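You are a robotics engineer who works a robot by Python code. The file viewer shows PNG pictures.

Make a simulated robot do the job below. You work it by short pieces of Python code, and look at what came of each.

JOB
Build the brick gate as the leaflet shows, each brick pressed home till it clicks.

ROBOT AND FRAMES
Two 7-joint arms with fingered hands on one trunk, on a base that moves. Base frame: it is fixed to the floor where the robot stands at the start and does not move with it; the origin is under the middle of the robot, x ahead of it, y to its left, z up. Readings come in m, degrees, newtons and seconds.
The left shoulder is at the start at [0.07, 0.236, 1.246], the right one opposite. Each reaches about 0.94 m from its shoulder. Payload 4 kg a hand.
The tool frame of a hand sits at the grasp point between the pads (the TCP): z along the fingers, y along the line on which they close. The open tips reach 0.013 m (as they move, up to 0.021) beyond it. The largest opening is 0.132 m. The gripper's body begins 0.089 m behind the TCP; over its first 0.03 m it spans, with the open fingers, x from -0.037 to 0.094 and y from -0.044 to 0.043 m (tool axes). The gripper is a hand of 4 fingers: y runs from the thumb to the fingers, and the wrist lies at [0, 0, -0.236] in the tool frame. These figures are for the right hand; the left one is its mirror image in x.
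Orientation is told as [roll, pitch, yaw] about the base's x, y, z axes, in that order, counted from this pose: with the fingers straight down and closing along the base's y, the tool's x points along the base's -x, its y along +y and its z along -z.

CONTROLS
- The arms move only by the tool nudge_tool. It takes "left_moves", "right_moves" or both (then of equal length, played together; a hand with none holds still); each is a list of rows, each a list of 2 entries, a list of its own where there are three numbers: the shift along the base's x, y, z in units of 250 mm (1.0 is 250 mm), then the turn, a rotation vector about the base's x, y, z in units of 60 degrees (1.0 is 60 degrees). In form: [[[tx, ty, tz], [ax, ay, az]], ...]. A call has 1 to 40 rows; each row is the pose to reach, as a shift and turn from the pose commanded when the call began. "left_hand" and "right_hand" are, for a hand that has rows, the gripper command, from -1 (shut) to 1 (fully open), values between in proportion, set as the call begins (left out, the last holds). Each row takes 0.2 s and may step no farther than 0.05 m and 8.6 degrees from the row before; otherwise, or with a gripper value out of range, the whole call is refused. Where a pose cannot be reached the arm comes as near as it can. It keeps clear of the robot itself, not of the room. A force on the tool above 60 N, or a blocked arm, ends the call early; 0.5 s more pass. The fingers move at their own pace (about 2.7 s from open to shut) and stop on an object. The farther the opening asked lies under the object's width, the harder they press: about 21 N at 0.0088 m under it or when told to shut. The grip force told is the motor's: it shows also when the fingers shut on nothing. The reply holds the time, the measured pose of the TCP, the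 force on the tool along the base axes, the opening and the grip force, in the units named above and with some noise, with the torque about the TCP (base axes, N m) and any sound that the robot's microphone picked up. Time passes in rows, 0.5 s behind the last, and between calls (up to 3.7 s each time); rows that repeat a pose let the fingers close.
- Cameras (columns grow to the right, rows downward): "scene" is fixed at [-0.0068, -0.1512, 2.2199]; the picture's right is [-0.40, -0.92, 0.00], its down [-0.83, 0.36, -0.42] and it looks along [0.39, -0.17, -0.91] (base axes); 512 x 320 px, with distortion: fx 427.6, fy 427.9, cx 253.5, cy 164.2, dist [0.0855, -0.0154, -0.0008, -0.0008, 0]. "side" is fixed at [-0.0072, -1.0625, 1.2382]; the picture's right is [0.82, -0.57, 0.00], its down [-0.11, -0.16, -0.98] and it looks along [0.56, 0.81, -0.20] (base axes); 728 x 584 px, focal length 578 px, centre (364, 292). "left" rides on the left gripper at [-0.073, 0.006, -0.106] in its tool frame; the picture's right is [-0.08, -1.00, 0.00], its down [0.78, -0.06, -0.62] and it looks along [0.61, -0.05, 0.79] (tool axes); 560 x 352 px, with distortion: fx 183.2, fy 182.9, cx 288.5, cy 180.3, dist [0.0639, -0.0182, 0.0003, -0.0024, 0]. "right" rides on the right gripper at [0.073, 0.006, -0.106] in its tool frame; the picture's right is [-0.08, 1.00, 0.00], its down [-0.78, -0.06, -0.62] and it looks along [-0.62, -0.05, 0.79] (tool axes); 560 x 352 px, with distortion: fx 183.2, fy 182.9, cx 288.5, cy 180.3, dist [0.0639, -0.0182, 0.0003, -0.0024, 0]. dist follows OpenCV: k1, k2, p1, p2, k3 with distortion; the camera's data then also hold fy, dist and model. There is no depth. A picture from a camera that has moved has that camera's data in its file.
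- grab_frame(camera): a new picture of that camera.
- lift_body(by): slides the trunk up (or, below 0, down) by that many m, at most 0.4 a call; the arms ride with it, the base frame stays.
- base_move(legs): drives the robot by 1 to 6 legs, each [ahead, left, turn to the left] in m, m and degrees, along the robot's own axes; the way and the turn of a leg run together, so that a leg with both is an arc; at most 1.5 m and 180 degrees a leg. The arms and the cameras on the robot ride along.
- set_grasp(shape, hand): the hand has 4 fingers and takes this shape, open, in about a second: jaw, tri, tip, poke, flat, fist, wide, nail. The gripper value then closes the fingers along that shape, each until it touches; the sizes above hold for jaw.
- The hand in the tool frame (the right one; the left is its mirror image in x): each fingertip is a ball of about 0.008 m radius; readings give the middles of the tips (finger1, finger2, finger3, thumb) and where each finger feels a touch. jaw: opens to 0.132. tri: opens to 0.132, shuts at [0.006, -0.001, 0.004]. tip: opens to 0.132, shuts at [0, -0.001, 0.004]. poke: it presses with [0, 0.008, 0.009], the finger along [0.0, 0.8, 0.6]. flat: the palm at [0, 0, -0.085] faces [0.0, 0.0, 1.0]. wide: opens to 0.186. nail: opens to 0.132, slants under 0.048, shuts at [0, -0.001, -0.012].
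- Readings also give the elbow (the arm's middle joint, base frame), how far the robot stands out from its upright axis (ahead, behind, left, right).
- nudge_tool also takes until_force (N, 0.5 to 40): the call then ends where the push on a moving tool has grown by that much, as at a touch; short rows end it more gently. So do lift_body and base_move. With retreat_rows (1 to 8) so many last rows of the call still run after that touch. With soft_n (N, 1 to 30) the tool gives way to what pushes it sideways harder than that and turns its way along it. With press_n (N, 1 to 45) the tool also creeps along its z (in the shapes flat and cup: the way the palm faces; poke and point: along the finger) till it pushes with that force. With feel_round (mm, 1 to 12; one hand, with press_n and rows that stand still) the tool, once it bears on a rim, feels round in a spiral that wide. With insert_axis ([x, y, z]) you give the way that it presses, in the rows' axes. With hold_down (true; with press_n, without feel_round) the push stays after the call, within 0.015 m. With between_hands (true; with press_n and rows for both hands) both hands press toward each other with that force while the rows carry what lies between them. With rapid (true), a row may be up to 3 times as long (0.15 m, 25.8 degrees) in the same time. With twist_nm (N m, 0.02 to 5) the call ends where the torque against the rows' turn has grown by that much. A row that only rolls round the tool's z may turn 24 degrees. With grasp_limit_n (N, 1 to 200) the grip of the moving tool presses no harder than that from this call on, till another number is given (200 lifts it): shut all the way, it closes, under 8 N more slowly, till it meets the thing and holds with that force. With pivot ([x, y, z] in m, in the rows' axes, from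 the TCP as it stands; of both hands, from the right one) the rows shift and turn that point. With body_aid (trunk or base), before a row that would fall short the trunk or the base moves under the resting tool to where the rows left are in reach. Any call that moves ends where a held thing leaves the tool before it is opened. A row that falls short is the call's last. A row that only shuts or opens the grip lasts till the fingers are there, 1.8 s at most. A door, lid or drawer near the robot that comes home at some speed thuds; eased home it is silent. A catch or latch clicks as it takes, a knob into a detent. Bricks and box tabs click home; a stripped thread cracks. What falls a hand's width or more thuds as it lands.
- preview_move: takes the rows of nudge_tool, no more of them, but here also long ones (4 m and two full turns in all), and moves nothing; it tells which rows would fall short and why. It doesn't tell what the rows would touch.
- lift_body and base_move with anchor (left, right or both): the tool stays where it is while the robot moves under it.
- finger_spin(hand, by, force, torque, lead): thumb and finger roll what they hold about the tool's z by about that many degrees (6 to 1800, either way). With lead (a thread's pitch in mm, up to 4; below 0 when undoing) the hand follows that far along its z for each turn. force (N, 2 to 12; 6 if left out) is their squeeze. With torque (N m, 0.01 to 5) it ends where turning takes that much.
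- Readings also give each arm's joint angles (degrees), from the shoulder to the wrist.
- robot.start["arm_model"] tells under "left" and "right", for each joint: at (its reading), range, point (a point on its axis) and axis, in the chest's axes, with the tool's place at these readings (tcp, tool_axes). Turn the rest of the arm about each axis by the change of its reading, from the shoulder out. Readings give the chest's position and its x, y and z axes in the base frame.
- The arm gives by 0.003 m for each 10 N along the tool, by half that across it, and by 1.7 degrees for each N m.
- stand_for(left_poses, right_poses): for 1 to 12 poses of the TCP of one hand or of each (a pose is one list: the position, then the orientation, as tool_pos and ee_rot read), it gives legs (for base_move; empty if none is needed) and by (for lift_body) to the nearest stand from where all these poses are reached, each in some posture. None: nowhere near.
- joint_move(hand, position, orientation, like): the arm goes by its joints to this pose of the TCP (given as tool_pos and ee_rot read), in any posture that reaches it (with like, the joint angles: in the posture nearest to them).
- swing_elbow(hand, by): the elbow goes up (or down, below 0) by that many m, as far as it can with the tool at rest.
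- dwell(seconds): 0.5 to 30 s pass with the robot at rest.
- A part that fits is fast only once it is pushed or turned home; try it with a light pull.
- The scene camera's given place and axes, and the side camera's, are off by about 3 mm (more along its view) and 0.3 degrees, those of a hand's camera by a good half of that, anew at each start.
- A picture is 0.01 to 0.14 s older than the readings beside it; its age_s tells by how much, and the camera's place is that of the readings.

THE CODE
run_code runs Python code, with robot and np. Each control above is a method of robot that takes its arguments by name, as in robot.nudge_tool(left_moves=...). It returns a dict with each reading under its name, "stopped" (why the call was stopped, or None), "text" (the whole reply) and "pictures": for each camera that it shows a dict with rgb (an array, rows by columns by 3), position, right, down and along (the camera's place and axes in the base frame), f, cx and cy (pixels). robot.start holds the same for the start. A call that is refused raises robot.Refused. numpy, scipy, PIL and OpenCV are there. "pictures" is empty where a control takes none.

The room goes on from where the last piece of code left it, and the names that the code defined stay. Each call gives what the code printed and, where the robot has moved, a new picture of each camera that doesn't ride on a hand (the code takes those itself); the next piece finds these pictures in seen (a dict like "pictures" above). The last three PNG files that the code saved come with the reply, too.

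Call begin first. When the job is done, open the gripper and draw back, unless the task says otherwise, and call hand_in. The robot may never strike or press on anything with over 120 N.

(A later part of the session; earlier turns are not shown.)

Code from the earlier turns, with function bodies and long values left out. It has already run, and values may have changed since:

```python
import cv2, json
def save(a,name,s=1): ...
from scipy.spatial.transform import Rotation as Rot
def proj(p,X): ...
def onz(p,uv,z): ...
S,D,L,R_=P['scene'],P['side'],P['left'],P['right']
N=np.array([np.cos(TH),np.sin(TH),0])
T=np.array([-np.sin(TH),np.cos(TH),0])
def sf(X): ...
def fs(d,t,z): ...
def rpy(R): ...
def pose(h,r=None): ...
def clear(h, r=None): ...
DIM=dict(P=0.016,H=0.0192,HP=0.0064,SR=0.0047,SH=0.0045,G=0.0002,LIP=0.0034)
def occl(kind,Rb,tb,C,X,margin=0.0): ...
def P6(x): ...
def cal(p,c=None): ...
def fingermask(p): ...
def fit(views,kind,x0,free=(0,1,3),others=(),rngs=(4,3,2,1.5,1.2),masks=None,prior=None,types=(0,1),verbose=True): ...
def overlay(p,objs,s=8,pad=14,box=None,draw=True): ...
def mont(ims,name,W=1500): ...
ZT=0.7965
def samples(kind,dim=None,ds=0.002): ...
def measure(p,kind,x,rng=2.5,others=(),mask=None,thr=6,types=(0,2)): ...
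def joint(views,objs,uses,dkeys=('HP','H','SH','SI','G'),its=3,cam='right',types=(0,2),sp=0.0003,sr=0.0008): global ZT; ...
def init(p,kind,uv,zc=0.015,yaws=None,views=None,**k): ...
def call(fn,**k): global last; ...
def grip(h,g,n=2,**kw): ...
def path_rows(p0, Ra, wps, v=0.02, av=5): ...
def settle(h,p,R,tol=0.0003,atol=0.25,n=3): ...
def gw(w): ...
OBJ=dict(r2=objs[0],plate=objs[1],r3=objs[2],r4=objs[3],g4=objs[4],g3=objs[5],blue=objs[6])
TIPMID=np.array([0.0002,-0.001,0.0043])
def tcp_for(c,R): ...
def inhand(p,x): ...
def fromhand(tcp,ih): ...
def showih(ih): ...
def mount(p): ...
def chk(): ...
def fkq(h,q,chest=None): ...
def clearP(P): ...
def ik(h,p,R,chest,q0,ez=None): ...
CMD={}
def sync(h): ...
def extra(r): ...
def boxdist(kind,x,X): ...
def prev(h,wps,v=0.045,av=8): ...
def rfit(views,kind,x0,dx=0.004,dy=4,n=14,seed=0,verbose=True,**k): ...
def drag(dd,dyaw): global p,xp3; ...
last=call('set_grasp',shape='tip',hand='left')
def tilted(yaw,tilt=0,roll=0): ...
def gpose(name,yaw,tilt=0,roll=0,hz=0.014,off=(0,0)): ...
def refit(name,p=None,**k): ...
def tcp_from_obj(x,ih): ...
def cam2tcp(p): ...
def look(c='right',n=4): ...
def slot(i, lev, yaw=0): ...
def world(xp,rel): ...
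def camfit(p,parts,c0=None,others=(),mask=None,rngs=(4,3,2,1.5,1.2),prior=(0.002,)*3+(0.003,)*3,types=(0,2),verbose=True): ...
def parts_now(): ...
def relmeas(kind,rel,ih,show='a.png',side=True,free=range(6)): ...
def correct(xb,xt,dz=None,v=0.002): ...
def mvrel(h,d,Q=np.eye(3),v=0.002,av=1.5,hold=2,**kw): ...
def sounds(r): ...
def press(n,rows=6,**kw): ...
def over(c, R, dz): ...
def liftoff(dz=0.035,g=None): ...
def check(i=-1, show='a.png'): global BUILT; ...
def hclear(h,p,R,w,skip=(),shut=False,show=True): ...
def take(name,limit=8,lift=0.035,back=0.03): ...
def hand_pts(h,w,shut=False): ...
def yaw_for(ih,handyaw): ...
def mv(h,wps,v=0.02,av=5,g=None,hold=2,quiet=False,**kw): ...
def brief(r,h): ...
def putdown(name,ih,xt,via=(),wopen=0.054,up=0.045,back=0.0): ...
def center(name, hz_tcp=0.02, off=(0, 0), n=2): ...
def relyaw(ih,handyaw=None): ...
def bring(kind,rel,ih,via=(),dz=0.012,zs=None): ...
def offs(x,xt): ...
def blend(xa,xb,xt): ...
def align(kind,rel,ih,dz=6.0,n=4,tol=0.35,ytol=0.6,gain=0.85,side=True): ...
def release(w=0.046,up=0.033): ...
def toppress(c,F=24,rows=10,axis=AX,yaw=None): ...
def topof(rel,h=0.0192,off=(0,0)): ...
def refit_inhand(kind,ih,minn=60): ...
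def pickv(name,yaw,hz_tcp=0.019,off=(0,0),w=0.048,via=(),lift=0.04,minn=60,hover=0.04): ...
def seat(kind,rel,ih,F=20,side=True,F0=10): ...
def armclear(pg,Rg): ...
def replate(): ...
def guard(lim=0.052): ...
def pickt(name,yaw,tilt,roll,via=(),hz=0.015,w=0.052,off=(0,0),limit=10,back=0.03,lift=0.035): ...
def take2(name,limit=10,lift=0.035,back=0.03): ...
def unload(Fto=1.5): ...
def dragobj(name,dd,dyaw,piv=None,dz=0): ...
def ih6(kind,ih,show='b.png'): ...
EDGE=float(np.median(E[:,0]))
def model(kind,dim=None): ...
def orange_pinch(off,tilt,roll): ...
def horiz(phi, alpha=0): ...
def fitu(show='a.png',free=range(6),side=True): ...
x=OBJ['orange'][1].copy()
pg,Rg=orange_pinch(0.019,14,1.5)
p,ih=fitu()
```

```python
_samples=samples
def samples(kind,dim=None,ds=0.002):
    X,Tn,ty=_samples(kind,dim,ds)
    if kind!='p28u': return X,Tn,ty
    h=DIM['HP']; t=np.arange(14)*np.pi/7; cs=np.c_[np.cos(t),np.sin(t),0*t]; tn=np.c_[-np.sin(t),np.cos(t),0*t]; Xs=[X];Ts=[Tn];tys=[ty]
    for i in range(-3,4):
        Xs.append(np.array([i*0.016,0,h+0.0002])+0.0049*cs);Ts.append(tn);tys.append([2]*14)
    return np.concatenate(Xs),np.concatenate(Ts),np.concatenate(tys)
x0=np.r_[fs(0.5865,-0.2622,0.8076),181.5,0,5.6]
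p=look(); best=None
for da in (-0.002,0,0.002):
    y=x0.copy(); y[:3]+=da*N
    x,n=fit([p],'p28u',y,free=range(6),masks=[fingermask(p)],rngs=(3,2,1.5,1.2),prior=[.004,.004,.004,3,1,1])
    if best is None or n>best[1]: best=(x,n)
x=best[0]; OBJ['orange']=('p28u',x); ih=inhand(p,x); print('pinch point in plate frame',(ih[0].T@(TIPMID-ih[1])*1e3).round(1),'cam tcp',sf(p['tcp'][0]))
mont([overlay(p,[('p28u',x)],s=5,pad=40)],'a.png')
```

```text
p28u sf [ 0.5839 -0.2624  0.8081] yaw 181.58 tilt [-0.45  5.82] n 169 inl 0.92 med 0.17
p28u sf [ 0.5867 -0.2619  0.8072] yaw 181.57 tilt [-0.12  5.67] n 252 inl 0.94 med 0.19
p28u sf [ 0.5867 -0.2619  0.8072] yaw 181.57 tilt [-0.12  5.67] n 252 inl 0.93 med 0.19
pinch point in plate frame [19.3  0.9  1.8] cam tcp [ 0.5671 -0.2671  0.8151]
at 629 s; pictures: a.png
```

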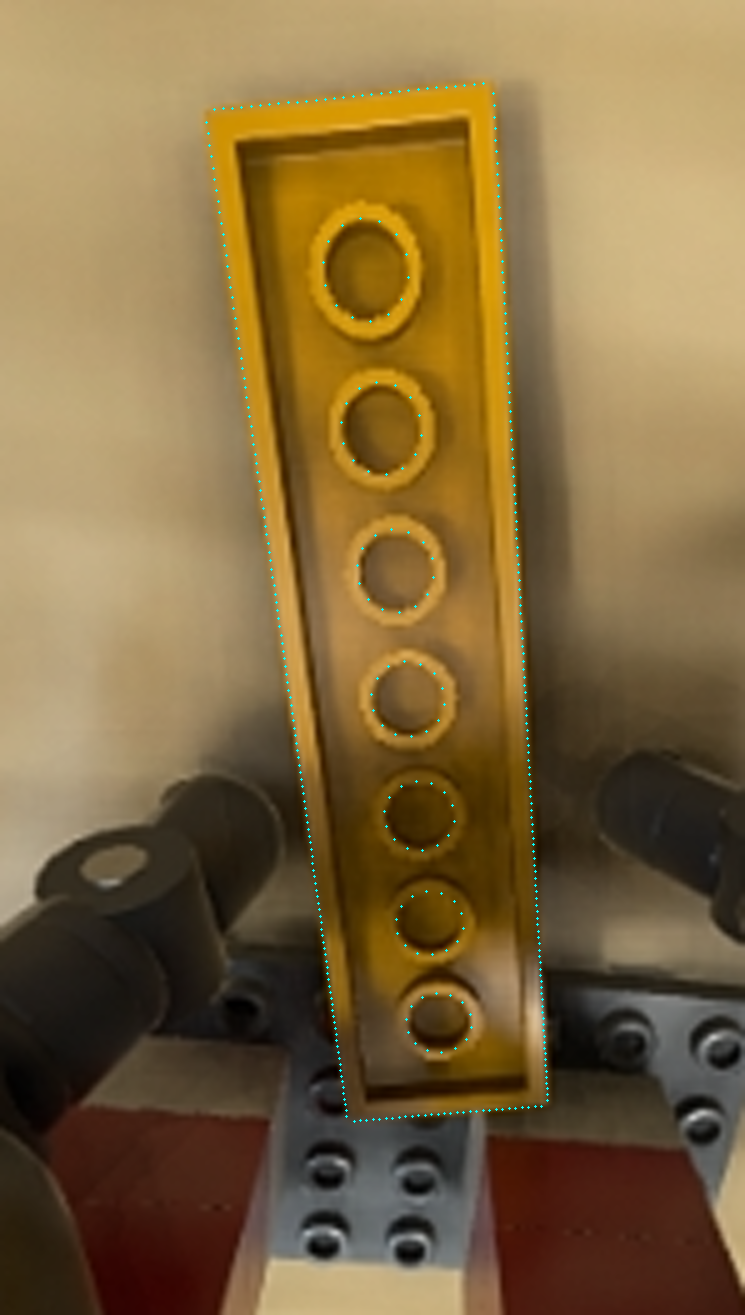

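```python
def ihu(ih,show='b.png',kind='p28u'):
    p=look(); x,_=fit([p],kind,fromhand(p['tcp'],ih),free=range(6),masks=[fingermask(p)],rngs=(3,2,1.5,1.2)); ih2=inhand(p,x)
    print('   pinch point in plate frame',(ih2[0].T@(TIPMID-ih2[1])*1e3).round(1))
    if show: mont([overlay(p,[(kind,x)],s=3,pad=40)],show)
    return ih2
mvrel('right',P6(x)[0]@[0,-0.0007,0.0016],quiet=True); ih=ihu(inhand(look(),x),show=None)
r=grip('right',-1,n=6,grasp_limit_n=9); brief(r,'right'); print(r.get('right_touch'),r['right_mean force']); ih=ihu(ih,show=None)
assert r['right_gripper_width']>0.025
mvrel('right',np.array([0,0,0.008])+0.004*N,v=0.002); ih=ihu(ih)
```

```text
p28u sf [ 0.5858 -0.2605  0.8075] yaw -178.45 tilt [0.35 5.66] n 246 inl 0.91 med 0.19
   pinch point in plate frame [18.8  0.6  3.9]
t=632.8 right sf=[ 0.5666 -0.2657  0.8177] rot=[1.5, 14.0, -178.7] F=[-0.2, 0.5, -0.3] w=0.0267 gf=9.0 stop=-
[None, [-0.0003, 0.0142, 0.0049], None, [0.0005, -0.0165, 0.0039]] [0.18, -0.1, -0.08]
p28u sf [ 0.5858 -0.2611  0.8078] yaw -178.36 tilt [0.04 5.97] n 243 inl 0.91 med 0.2
   pinch point in plate frame [18.7  0.   3.4]
t=634.7 right sf=[ 0.5691 -0.2656  0.8264] rot=[1.5, 14.0, -178.7] F=[0.7, -0.6, -0.2] w=0.0267 gf=9.2 stop=-
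   clear 0.089 q [-20.0, 127.4, -9.1, 103.9, -37.1, 18.3, -149.0] {'right_touch': [None, [0.0002, 0.0136, 0.005], None, [-0.0006, -0.0167, 0.0039]]}
p28u sf [ 0.5895 -0.2615  0.8149] yaw -178.27 tilt [-0.08  7.06] n 242 inl 0.88 med 0.2
   pinch point in plate frame [18.7  0.1  3.4]
at 635 s; pictures: scene, side, b.png
```

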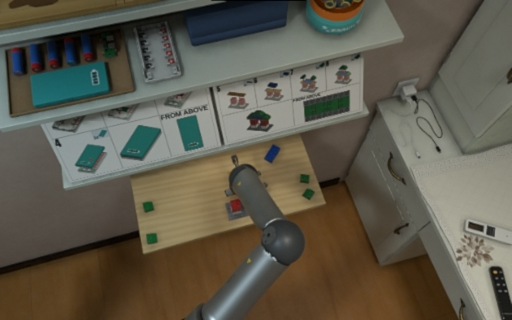

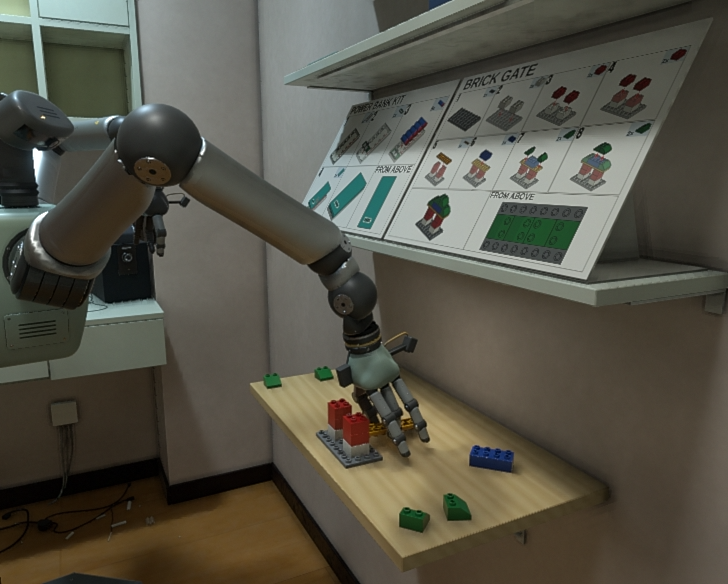

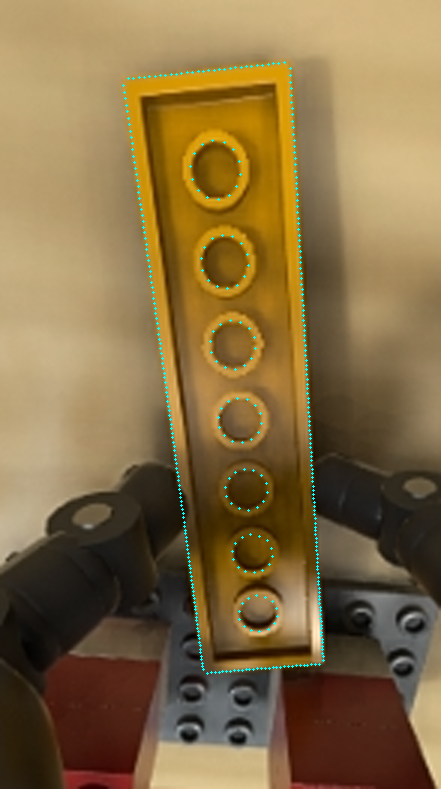

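```python
xt=np.r_[fs(0.612,-0.255,0.818),176,0,0]; p1,R1=tcp_from_obj(xt,ih); print(rpy(R1),sf(p1))
xt2=np.r_[fs(0.60,-0.06,0.818),172,0,0]; p2,R2=tcp_from_obj(xt2,ih)
for s in np.linspace(0,1,6): hclear('right',p1+(p2-p1)*s,R1,0.03,skip=['orange'],shut=True)
armclear(p1,R1); armclear(p2,R2)
tp,Rt=CMD['right']; mv('right',[(tp+0.012*N,Rt),(p1,R1)],v=0.005,av=2,until_force=5); guard()
mv('right',[(p2,R2)],v=0.01); guard(); ih=ihu(ih,show=None)
r=call('base_move',legs=[[-0.178,0.025,0]],anchor='right'); print(r['stopped'],r['robot x, y, heading']); brief(r,'right'); print(r['right_joint angles'],clear('right')); CMD.clear()
r=call('dwell',seconds=1.5); sync('right'); ih=ihu(ih)
```

```text
[  1.6272  21.0268 175.7818] [ 0.5917 -0.2573  0.8253]
   hand clearance mm [('table', 10), ('gate', 19), ('plate', 31), ('blue', 48)]
   hand clearance mm [('table', 10), ('gate', 16), ('plate', 26), ('blue', 76)]
   hand clearance mm [('table', 10), ('gate', 13), ('plate', 23), ('blue', 108)]
   hand clearance mm [('table', 10), ('gate', 13), ('plate', 21), ('g2', 130)]
   hand clearance mm [('table', 10), ('plate', 21), ('gate', 21), ('g2', 93)]
   hand clearance mm [('table', 10), ('plate', 34), ('gate', 34), ('g2', 58)]
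   arm clearance,ik err [(0.097, 0.0), (0.095, 0.0), (0.093, 0.0)] [ -26.  103.   20.  102.  -62.    0. -155.]
   arm clearance,ik err [(0.103, 0.0), (0.1, 0.0), (0.097, 0.0)] [ -65.  118.   64.  118.  -73.  -11. -117.]
t=637.1 right sf=[ 0.5929 -0.2576  0.8247] rot=[1.7, 20.8, 176.1] F=[-0.3, -0.9, -0.3] w=0.0262 gf=9.0 stop=-
   clear 0.097 q [-19.3, 124.7, -7.8, 106.2, -35.1, 9.9, -143.0] {'right_touch': [None, [-0.0001, 0.0151, 0.0053], None, [0.0005, -0.0166, 0.0037]]}
t=642.1 right sf=[ 0.5794 -0.0605  0.8243] rot=[1.8, 21.0, 172.0] F=[0.5, -0.4, 0.2] w=0.0262 gf=9.0 stop=-
   clear 0.105 q [-39.6, 133.0, 27.1, 120.9, -50.1, -3.3, -110.3] {'right_touch': [None, [-0.0002, 0.0156, 0.0052], None, [0.0, -0.0174, 0.004]]}
p28u sf [ 0.6    -0.059   0.8164] yaw 172.49 tilt [0.29 0.98] n 240 inl 0.93 med 0.19
   pinch point in plate frame [18.8 -0.2  3.7]
None [-0.1513, 0.2182, -0.1]
t=646.4 right sf=[ 0.5787 -0.0597  0.8253] rot=[1.9, 21.2, 172.0] F=[0.1, 0.4, 0.3] w=0.0262 gf=9.5 stop=-
[-59.8, 147.0, 36.3, 78.3, -46.8, 13.4, -124.9] (np.float64(0.11), 4)
p28u sf [ 0.6009 -0.059   0.8163] yaw 172.47 tilt [0.34 1.04] n 245 inl 0.91 med 0.19
   pinch point in plate frame [18.9 -0.2  3.6]
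at 648 s; pictures: scene, side, b.png
```

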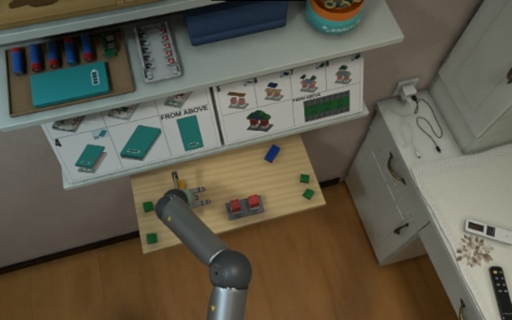

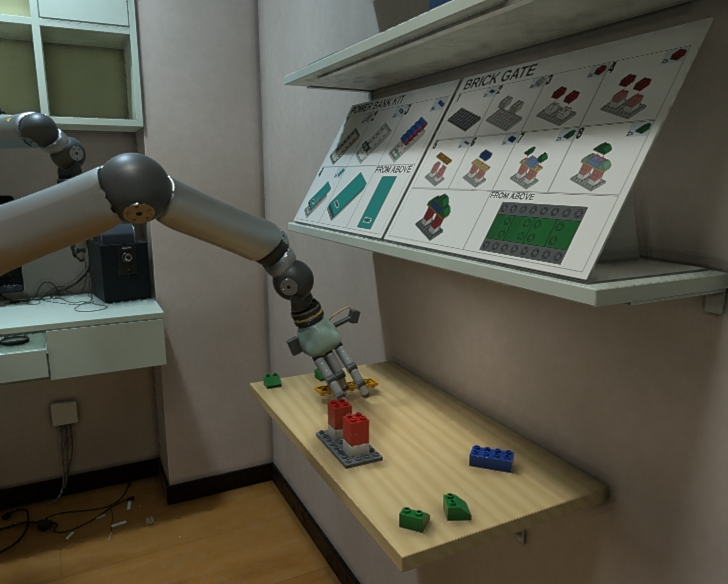

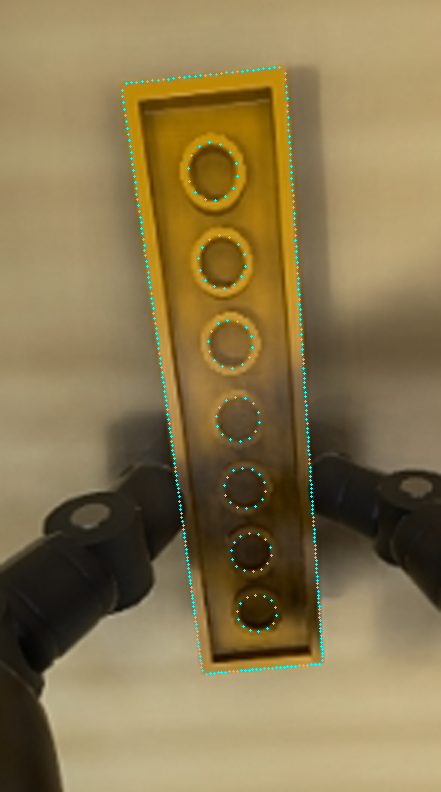

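```python
ZU=ZT-0.0005+0.0046+0.0003   # model height of the upturned plate at rest
xt=np.r_[fs(EDGE+0.021,-0.06,ZU),172,0,0]; pg,Rg=tcp_from_obj(xt,ih); print(rpy(Rg),sf(pg)); hclear('right',pg,Rg,0.046,skip=['orange'],shut=True)
mv('right',[(pg+[0,0,0.016],Rg)],v=0.01); ih=ihu(ih,show=None); pg,Rg=tcp_from_obj(xt,ih)
r=mv('right',[(pg+[0,0,0.003],Rg)],v=0.002,until_force=2)
def two(kind,ih,show='a.png'):
    p=look(); ps=look('side',6); xh=fromhand(p['tcp'],ih); x,_=fit([p],kind,xh,free=range(6),masks=[fingermask(p)],rngs=(2,1.5,1.2)); ih2=inhand(p,x)
    print('   pinch point',(ih2[0].T@(TIPMID-ih2[1])*1e3).round(1),'tcp read-cam',((p['read'][0]-p['tcp'][0])*1e3).round(1))
    mont([overlay(p,[(kind,x)],s=3,pad=40),overlay(ps,[(kind,x)],s=8,pad=20)],show,W=1800); return x,ih2
x,ih=two('p28u',ih); print('above rest mm',(x[2]-ZU)*1e3)
```

```text
[  2.1372  22.2326 171.6305] [ 0.4483 -0.0606  0.8097]
   hand clearance mm [('table', -6), ('plate', 34), ('gate', 34), ('g1', 56)]
t=651.5 right sf=[ 0.4486 -0.06    0.827 ] rot=[2.2, 22.2, 171.7] F=[0.1, 0.2, 0.8] w=0.0262 gf=8.8 stop=-
   clear 0.232 q [-46.8, 133.7, 34.0, 111.4, -52.1, -2.6, -114.5] {'right_touch': [None, [-0.0004, 0.0154, 0.0056], None, [-0.0003, -0.0164, 0.0038]]}
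p28u sf [ 0.4707 -0.0605  0.8172] yaw 171.89 tilt [0.05 0.18] n 244 inl 0.93 med 0.21
   pinch point in plate frame [18.9 -0.3  3.5]
t=653.7 right sf=[ 0.4492 -0.06    0.8156] rot=[2.2, 22.2, 171.7] F=[-0.8, -0.2, -0.5] w=0.0262 gf=9.1 stop=stopped in row 8 (right hand): the force on the tool changed by as muc
   clear 0.236 q [-48.0, 133.8, 33.6, 111.3, -51.0, -3.5, -114.4] {'right_touch': [None, [0.0001, 0.0145, 0.0056], None, [-0.0003, -0.017, 0.0035]]}
p28u sf [ 0.4698 -0.0595  0.8077] yaw 172.23 tilt [0.33 0.33] n 243 inl 0.93 med 0.19
   pinch point [18.9 -0.5  3.5] tcp read-cam [ 0.1 -0.1  0.4]
above rest mm 5.544346847058512
at 654 s; pictures: scene, side, a.png
```

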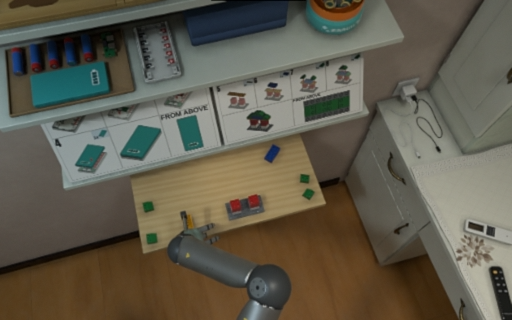

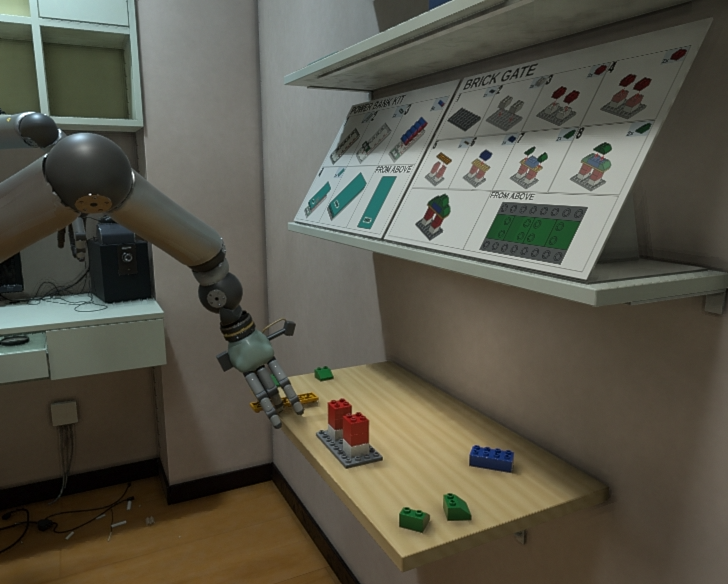

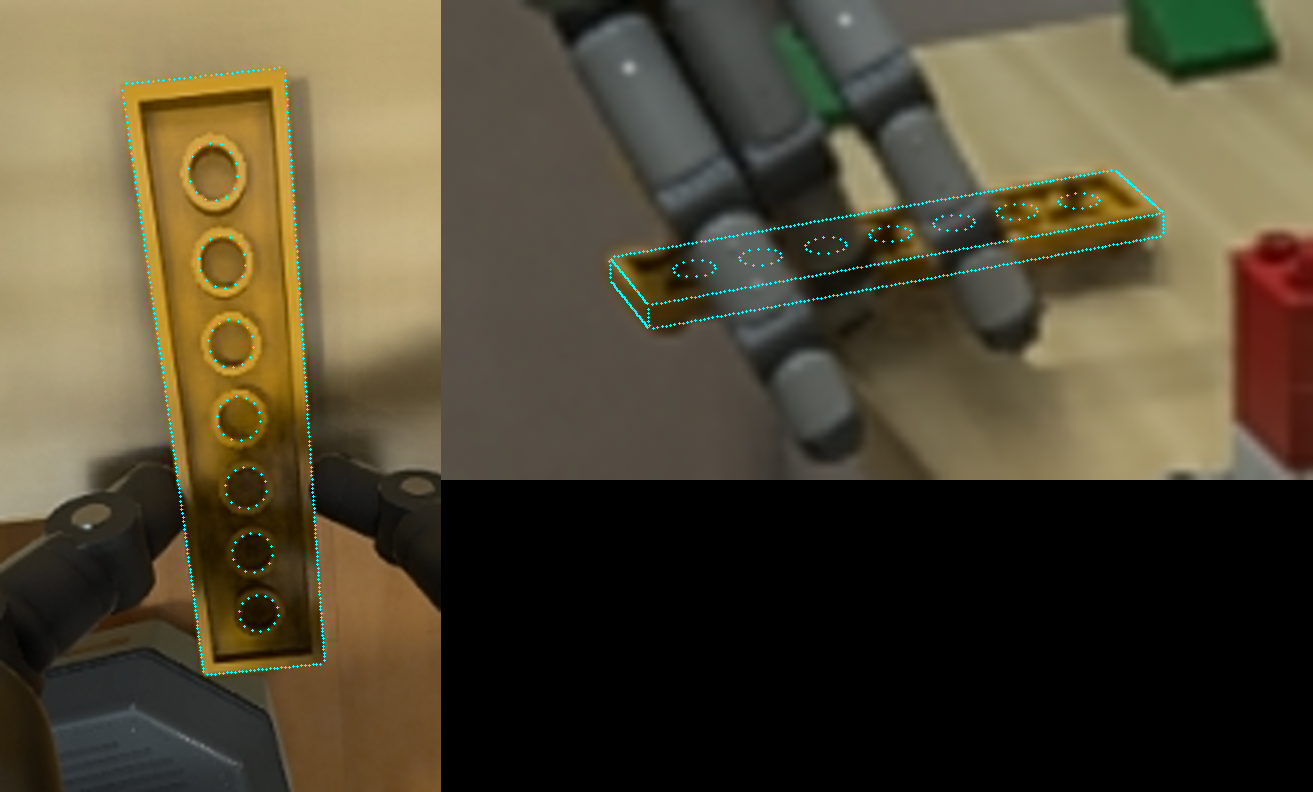

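```python
mvrel('right',-0.004*N,v=0.002,quiet=True)
r=mvrel('right',[0,0,-0.0045],v=0.001,hold=3,until_force=3); print(r['right_mean force'])
x,ih=two('p28u',ih); print('above rest mm',(x[2]-ZU)*1e3)
```

```text
t=656.6 right sf=[ 0.4434 -0.0593  0.8154] rot=[2.2, 22.2, 171.7] F=[-0.4, -0.7, 0.5] w=0.0259 gf=8.7 stop=stopped in row 5 (right hand): the force on the tool changed by as muc
   clear 0.24 q [-47.6, 133.5, 33.3, 112.2, -51.1, -3.9, -114.1] {'right_touch': [None, [0.0004, 0.0149, 0.0046], None, [0.0002, -0.0168, 0.0042]]}
Traceback (most recent call last):
  File "code86", line 3, in <module>
    r=mvrel('right',[0,0,-0.0045],v=0.001,hold=3,until_force=3); print(r['right_mean force'])
                                                                       ~^^^^^^^^^^^^^^^^^^^^
KeyError: 'right_mean force'
at 657 s; pictures: scene, side
```

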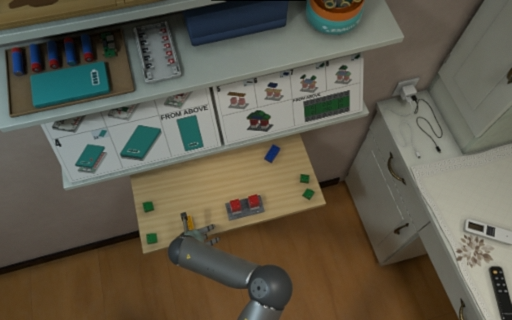

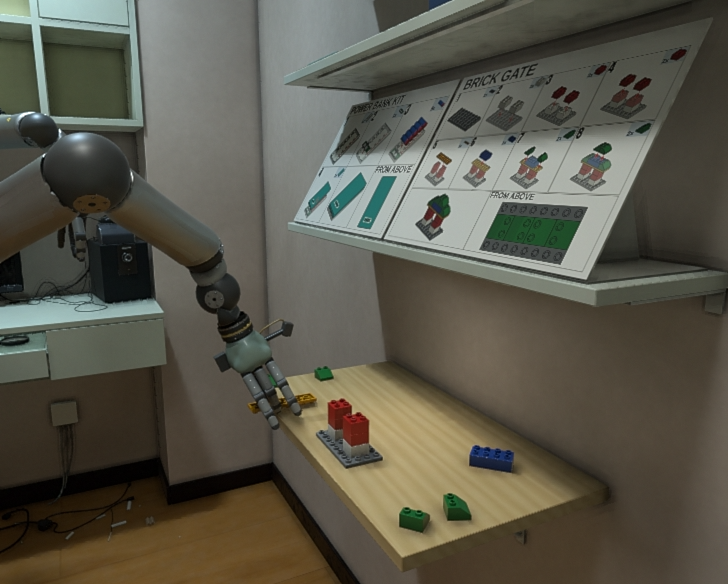

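```python
x,ih=two('p28u',ih,show='b.png'); print('above rest mm',(x[2]-ZU)*1e3)
tp,Rt=pose('right'); r=mvrel('right',[0,0,-0.0015],v=0.001,hold=4); print(r['right_mean force'],r['right_wrist_torque'],r['right_fingertips'],r['right_touch'])
x,ih=two('p28u',ih,show='b.png'); print('above rest mm',(x[2]-ZU)*1e3)
ps=look('side',8); p=look(); 
Ed=[fs(EDGE,t,ZT-0.0005) for t in np.arange(-0.2,0.1,0.004)]
im=cv2.resize(ps['rgb'][370:440,235:335],None,fx=12,fy=12,interpolation=cv2.INTER_CUBIC)
for q in proj(ps,Ed): cv2.circle(im,(int((q[0]-235+.5)*12),int((q[1]-370+.5)*12)),2,(0,255,255),-1)
im2=cv2.resize(p['rgb'][120:230,200:380],None,fx=6,fy=6,interpolation=cv2.INTER_CUBIC)
for q in proj(p,Ed): cv2.circle(im2,(int((q[0]-200+.5)*6),int((q[1]-120+.5)*6)),2,(0,255,255),-1)
mont([im,im2],'a.png')
```

```text
p28u sf [ 0.4646 -0.0608  0.8083] yaw 172.53 tilt [1.04 0.27] n 245 inl 0.93 med 0.21
   pinch point [18.8 -0.8  3.5] tcp read-cam [-0.4  1.9 -0.4]
above rest mm 6.1483292489514785
t=658.3 right sf=[ 0.4442 -0.0602  0.8159] rot=[2.0, 22.1, 171.8] F=[-2.2, 1.0, 2.1] w=0.0259 gf=9.0 stop=-
   clear 0.24 q [-47.6, 133.4, 33.2, 112.1, -51.0, -3.8, -114.3] {'right_touch': [None, [0.0003, 0.0152, 0.0049], None, [-0.0007, -0.0186, 0.0063]]}
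[-0.99, 0.94, 2.12] [0.1, 0.05, 0.04] [[0.0226, 0.0766, 0.004], [0.0001, 0.0204, 0.0055], [-0.0232, 0.0831, 0.0028], [-0.0006, -0.0248, 0.0028]] [None, [0.0003, 0.0152, 0.0049], None, [-0.0007, -0.0186, 0.0063]]
p28u sf [ 0.4665 -0.0602  0.8071] yaw 172.42 tilt [0.81 0.34] n 245 inl 0.93 med 0.21
   pinch point [18.9 -0.8  3.5] tcp read-cam [-1.6  0.6  1.3]
above rest mm 4.931157701188127
at 658 s; pictures: scene, side, b.png, a.png
```

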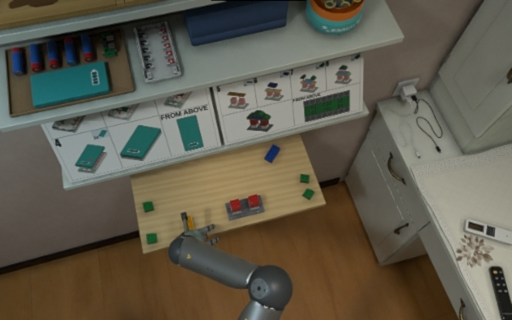

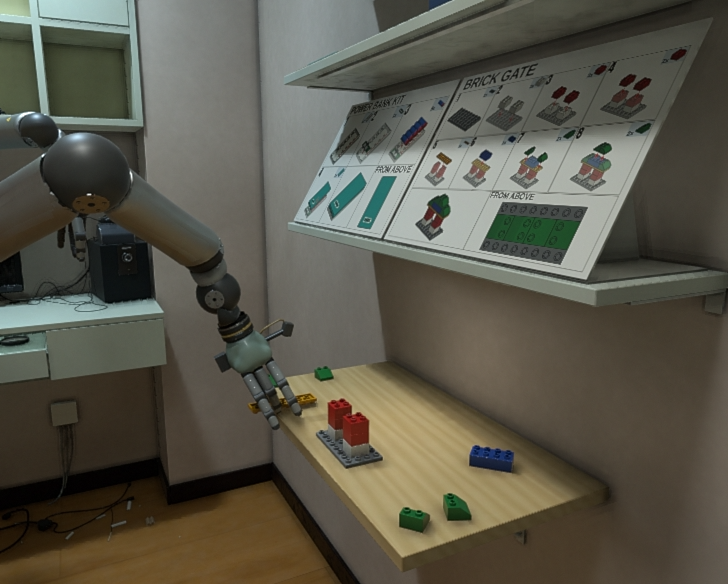

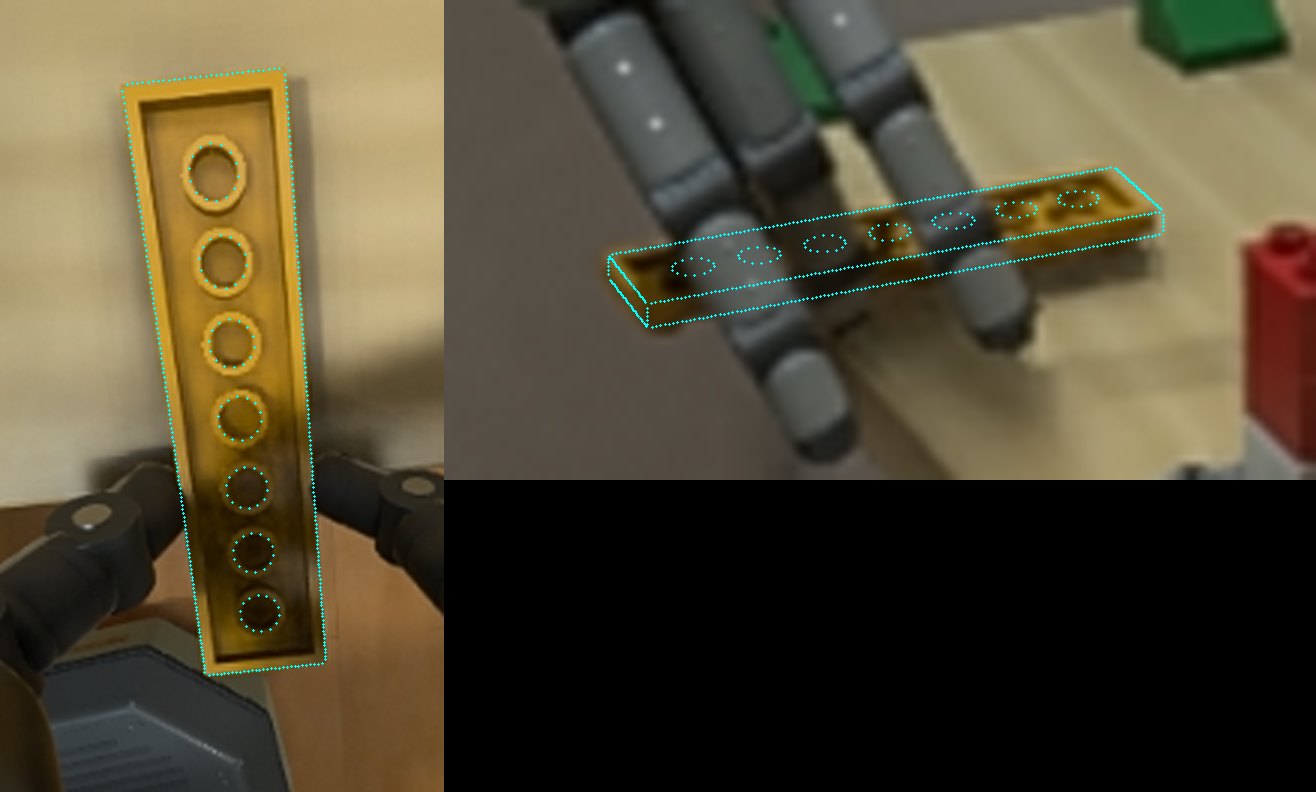

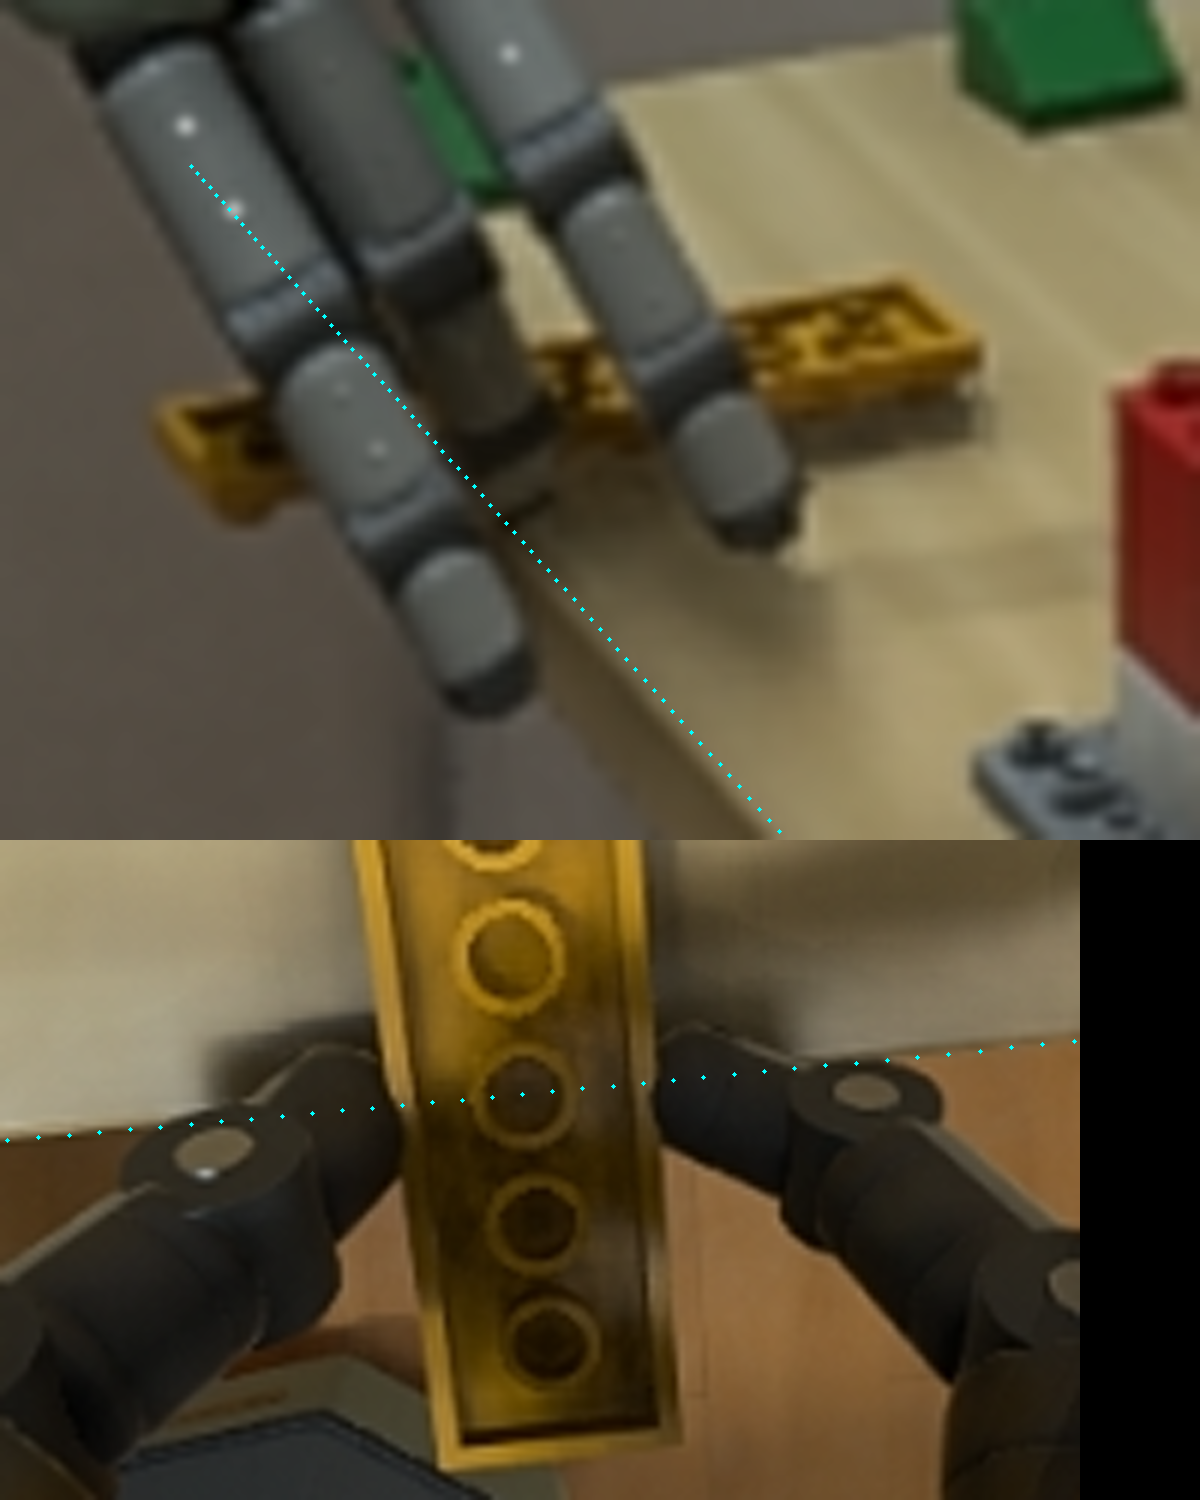

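```python
import inspect
x,ih=two('p28u',ih); print(x, sf(x[:3]), ZU, TIPMID)
ps=look('side',3); save(ps,'s.png') if False else None
from PIL import Image
Image.fromarray(np.clip(ps['rgb'],0,255).astype(np.uint8)).resize((1456,1168)).save('s.png')
```

```text
p28u sf [ 0.4665 -0.0602  0.8071] yaw 172.42 tilt [0.81 0.36] n 245 inl 0.94 med 0.21
   pinch point [18.9 -0.8  3.5] tcp read-cam [-1.6  0.6  1.3]
[  0.4536  -0.1246   0.8071 172.4208   0.813    0.3594] [ 0.4665 -0.0602  0.8071] 0.8021469689073626 [ 0.0002 -0.001   0.0043]
at 658 s; pictures: a.png, s.png
```

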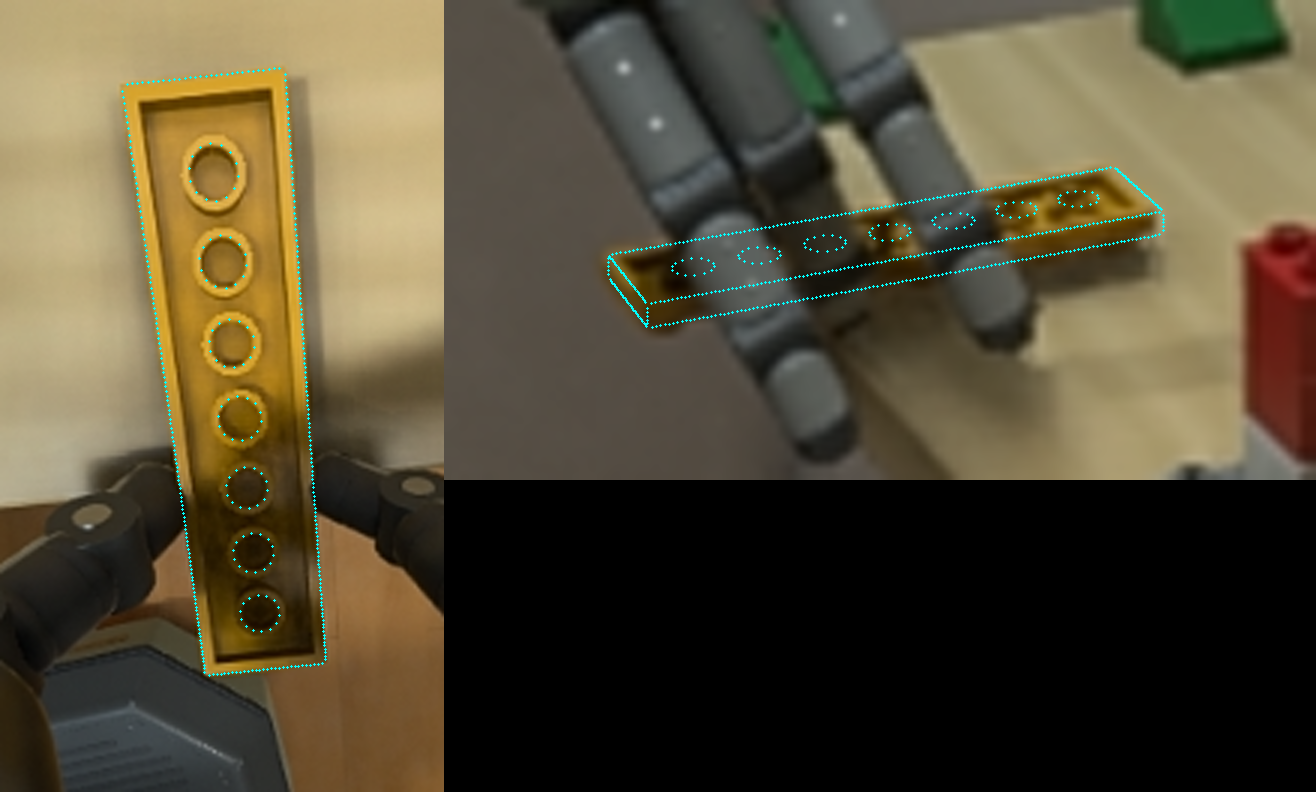

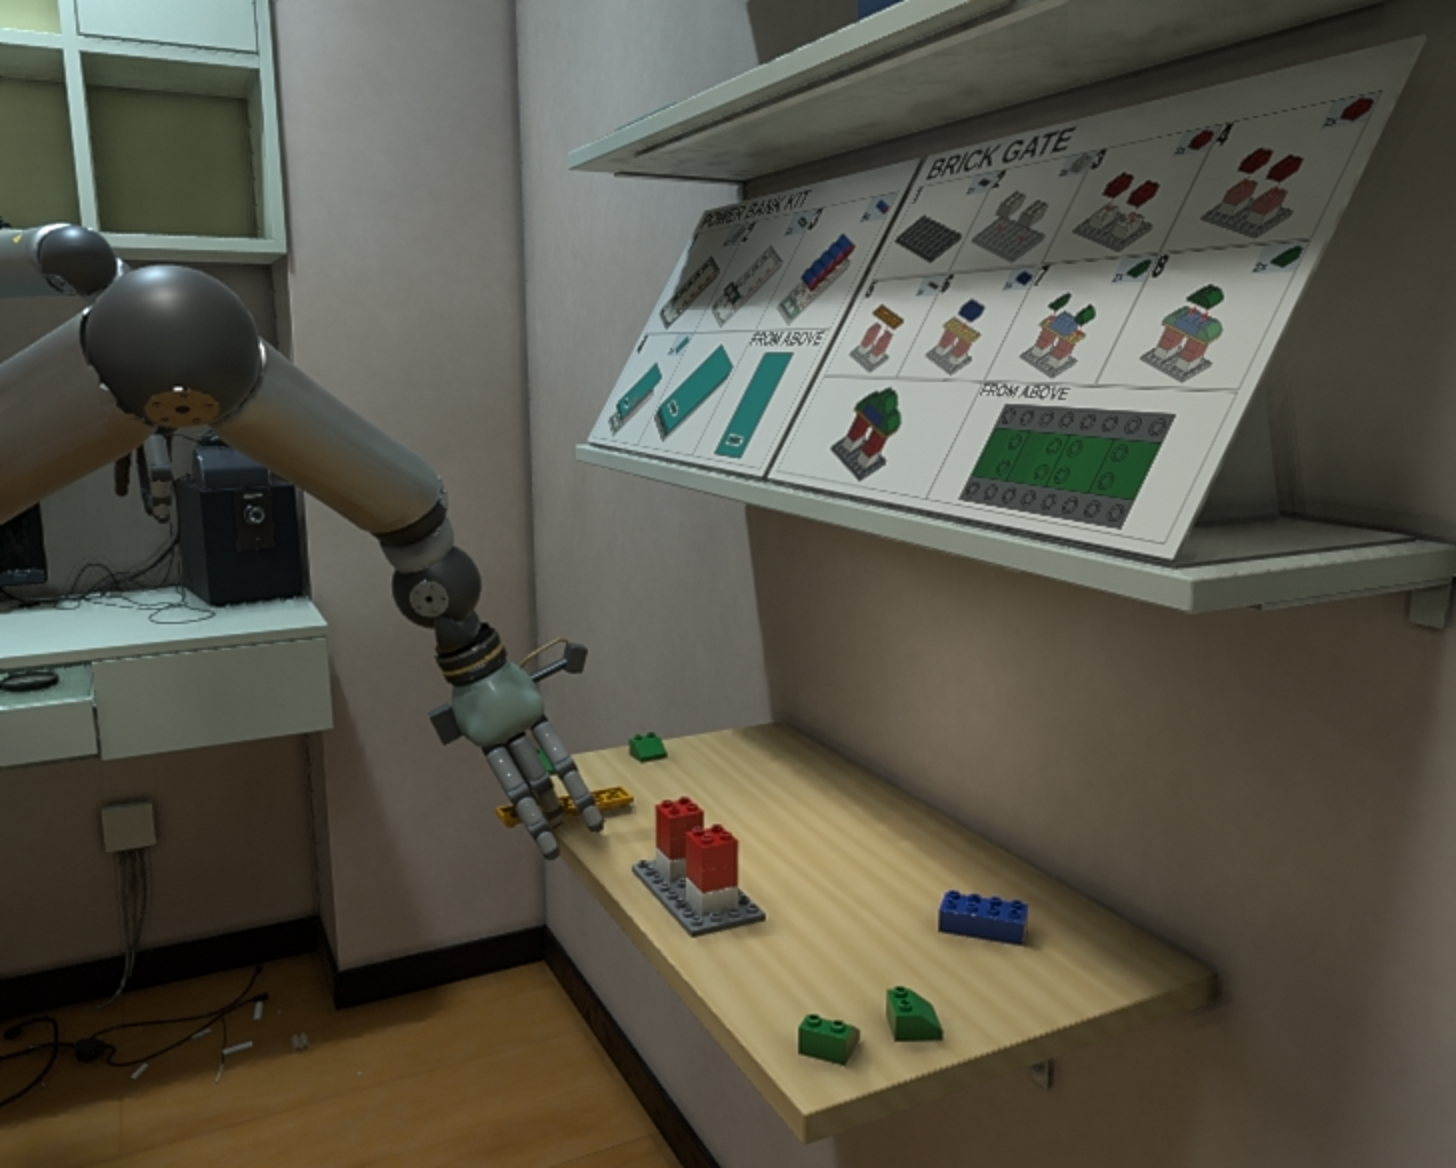

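```python
tp,Rt=CMD['right']; c=tp+Rt@TIPMID; Q=Rot.from_rotvec(np.radians(3.0)*T).as_matrix()
r=mv('right',[(c+Q@(tp-c),Q@Rt)],v=0.002,av=0.7,hold=3); print(r.get('right_mean force'))
r=mvrel('right',[0,0,-0.004],v=0.0008,until_force=1.5); print(r.get('right_mean force'),r['right_force'])
x,ih=two('p28u',ih)
```

```text
t=660.4 right sf=[ 0.4438 -0.0594  0.8156] rot=[1.9, 19.7, 171.7] F=[0.2, -0.8, 3.6] w=0.0264 gf=9.2 stop=-
   clear 0.231 q [-48.0, 134.5, 33.5, 110.1, -51.7, -0.2, -114.8] {'right_touch': [None, [-0.0001, 0.015, 0.0048], None, [-0.0006, -0.0176, 0.0064]]}
[-0.43, -0.42, 2.15]
t=661.4 right sf=[ 0.4436 -0.0593  0.8157] rot=[2.1, 19.7, 171.7] F=[0.1, -0.2, 0.9] w=0.0264 gf=8.8 stop=stopped in row 2 (right hand): the force on the tool changed by as muc
   clear 0.231 q [-48.0, 134.6, 33.5, 110.1, -51.7, -0.2, -114.8] {'right_touch': [None, [-0.0002, 0.0148, 0.0053], None, [0.0002, -0.0166, 0.0047]]}
None [0.1, -0.2, 0.9]
p28u sf [ 0.465  -0.059   0.8062] yaw 172.28 tilt [0.7  3.11] n 241 inl 0.93 med 0.18
   pinch point [18.9 -0.6  3.4] tcp read-cam [-1.1  0.2  1.1]
at 661 s; pictures: scene, side, a.png
```

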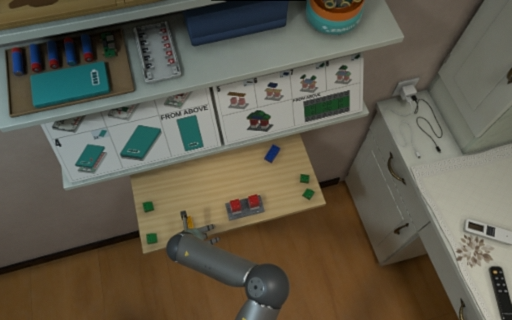

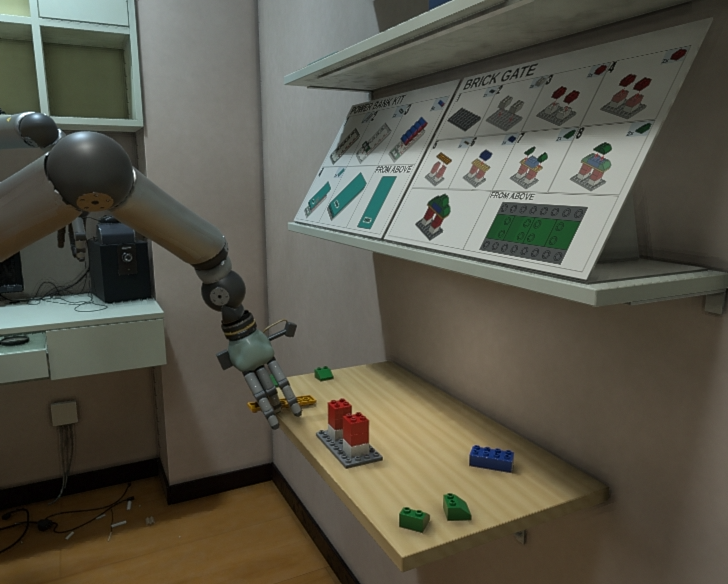

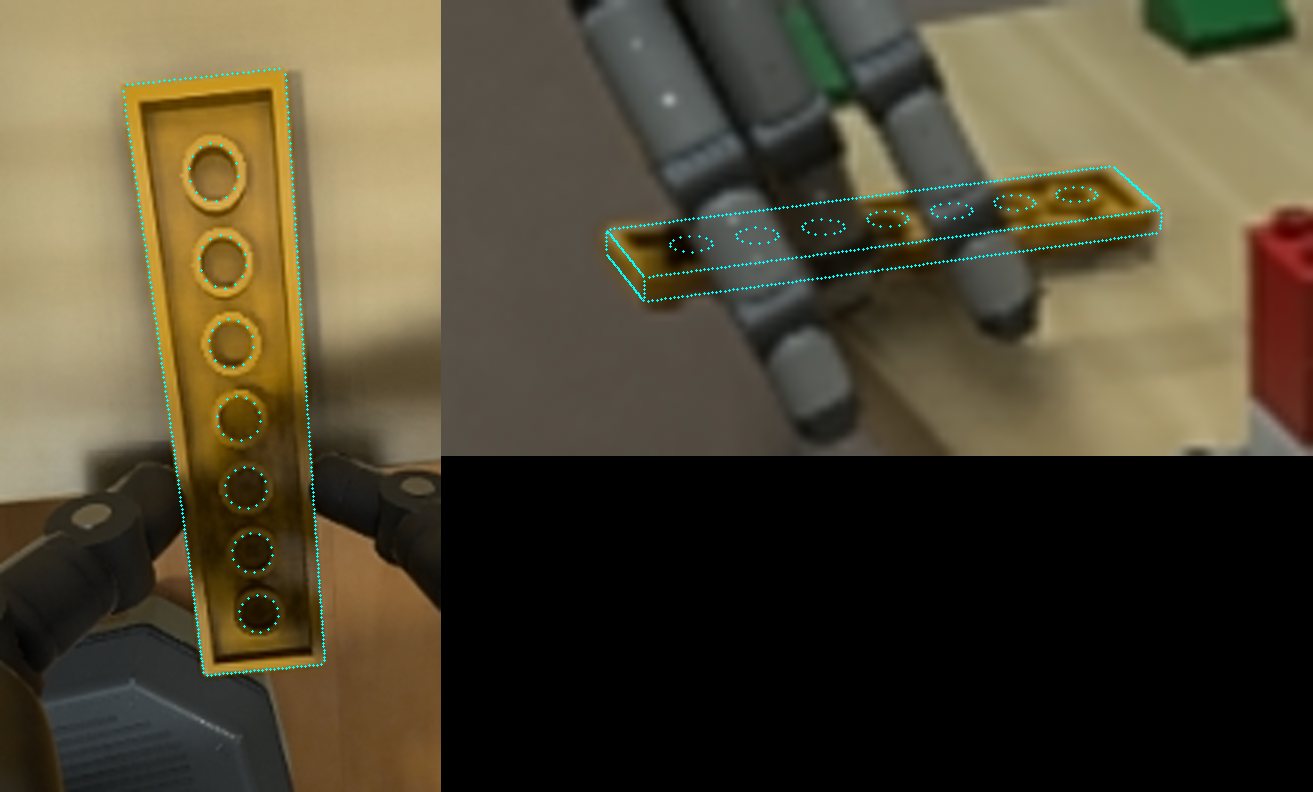

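```python
r=grip('right',gw(0.052),n=4); brief(r,'right'); print(extra(r),sounds(r))
sync('right')
y=x.copy(); y[2]=ZU; y[4:]=0; OBJ['orange']=('p28u',y)
p=look(); ps=look('side',6)
y,_=fit([p],'p28u',y,free=range(6),masks=[fingermask(p)],rngs=(4,3,2,1.5,1.2))
mont([overlay(p,[('p28u',y)],s=3,pad=40),overlay(ps,[('p28u',y)],s=8,pad=20)],'a.png',W=1800)
```

```text
t=663.7 right sf=[ 0.4447 -0.0604  0.8166] rot=[2.1, 19.8, 171.7] F=[-0.8, 0.6, 1.2] w=0.0518 gf=0.1 stop=-
{'right_touch': [None, None, None, [-0.0031, -0.0404, 0.015]]} []
p28u sf [ 0.4654 -0.0582  0.8036] yaw 172.4 tilt [25.9 -3.6] n 218 inl 0.78 med 0.21
at 664 s; pictures: scene, side, a.png
```

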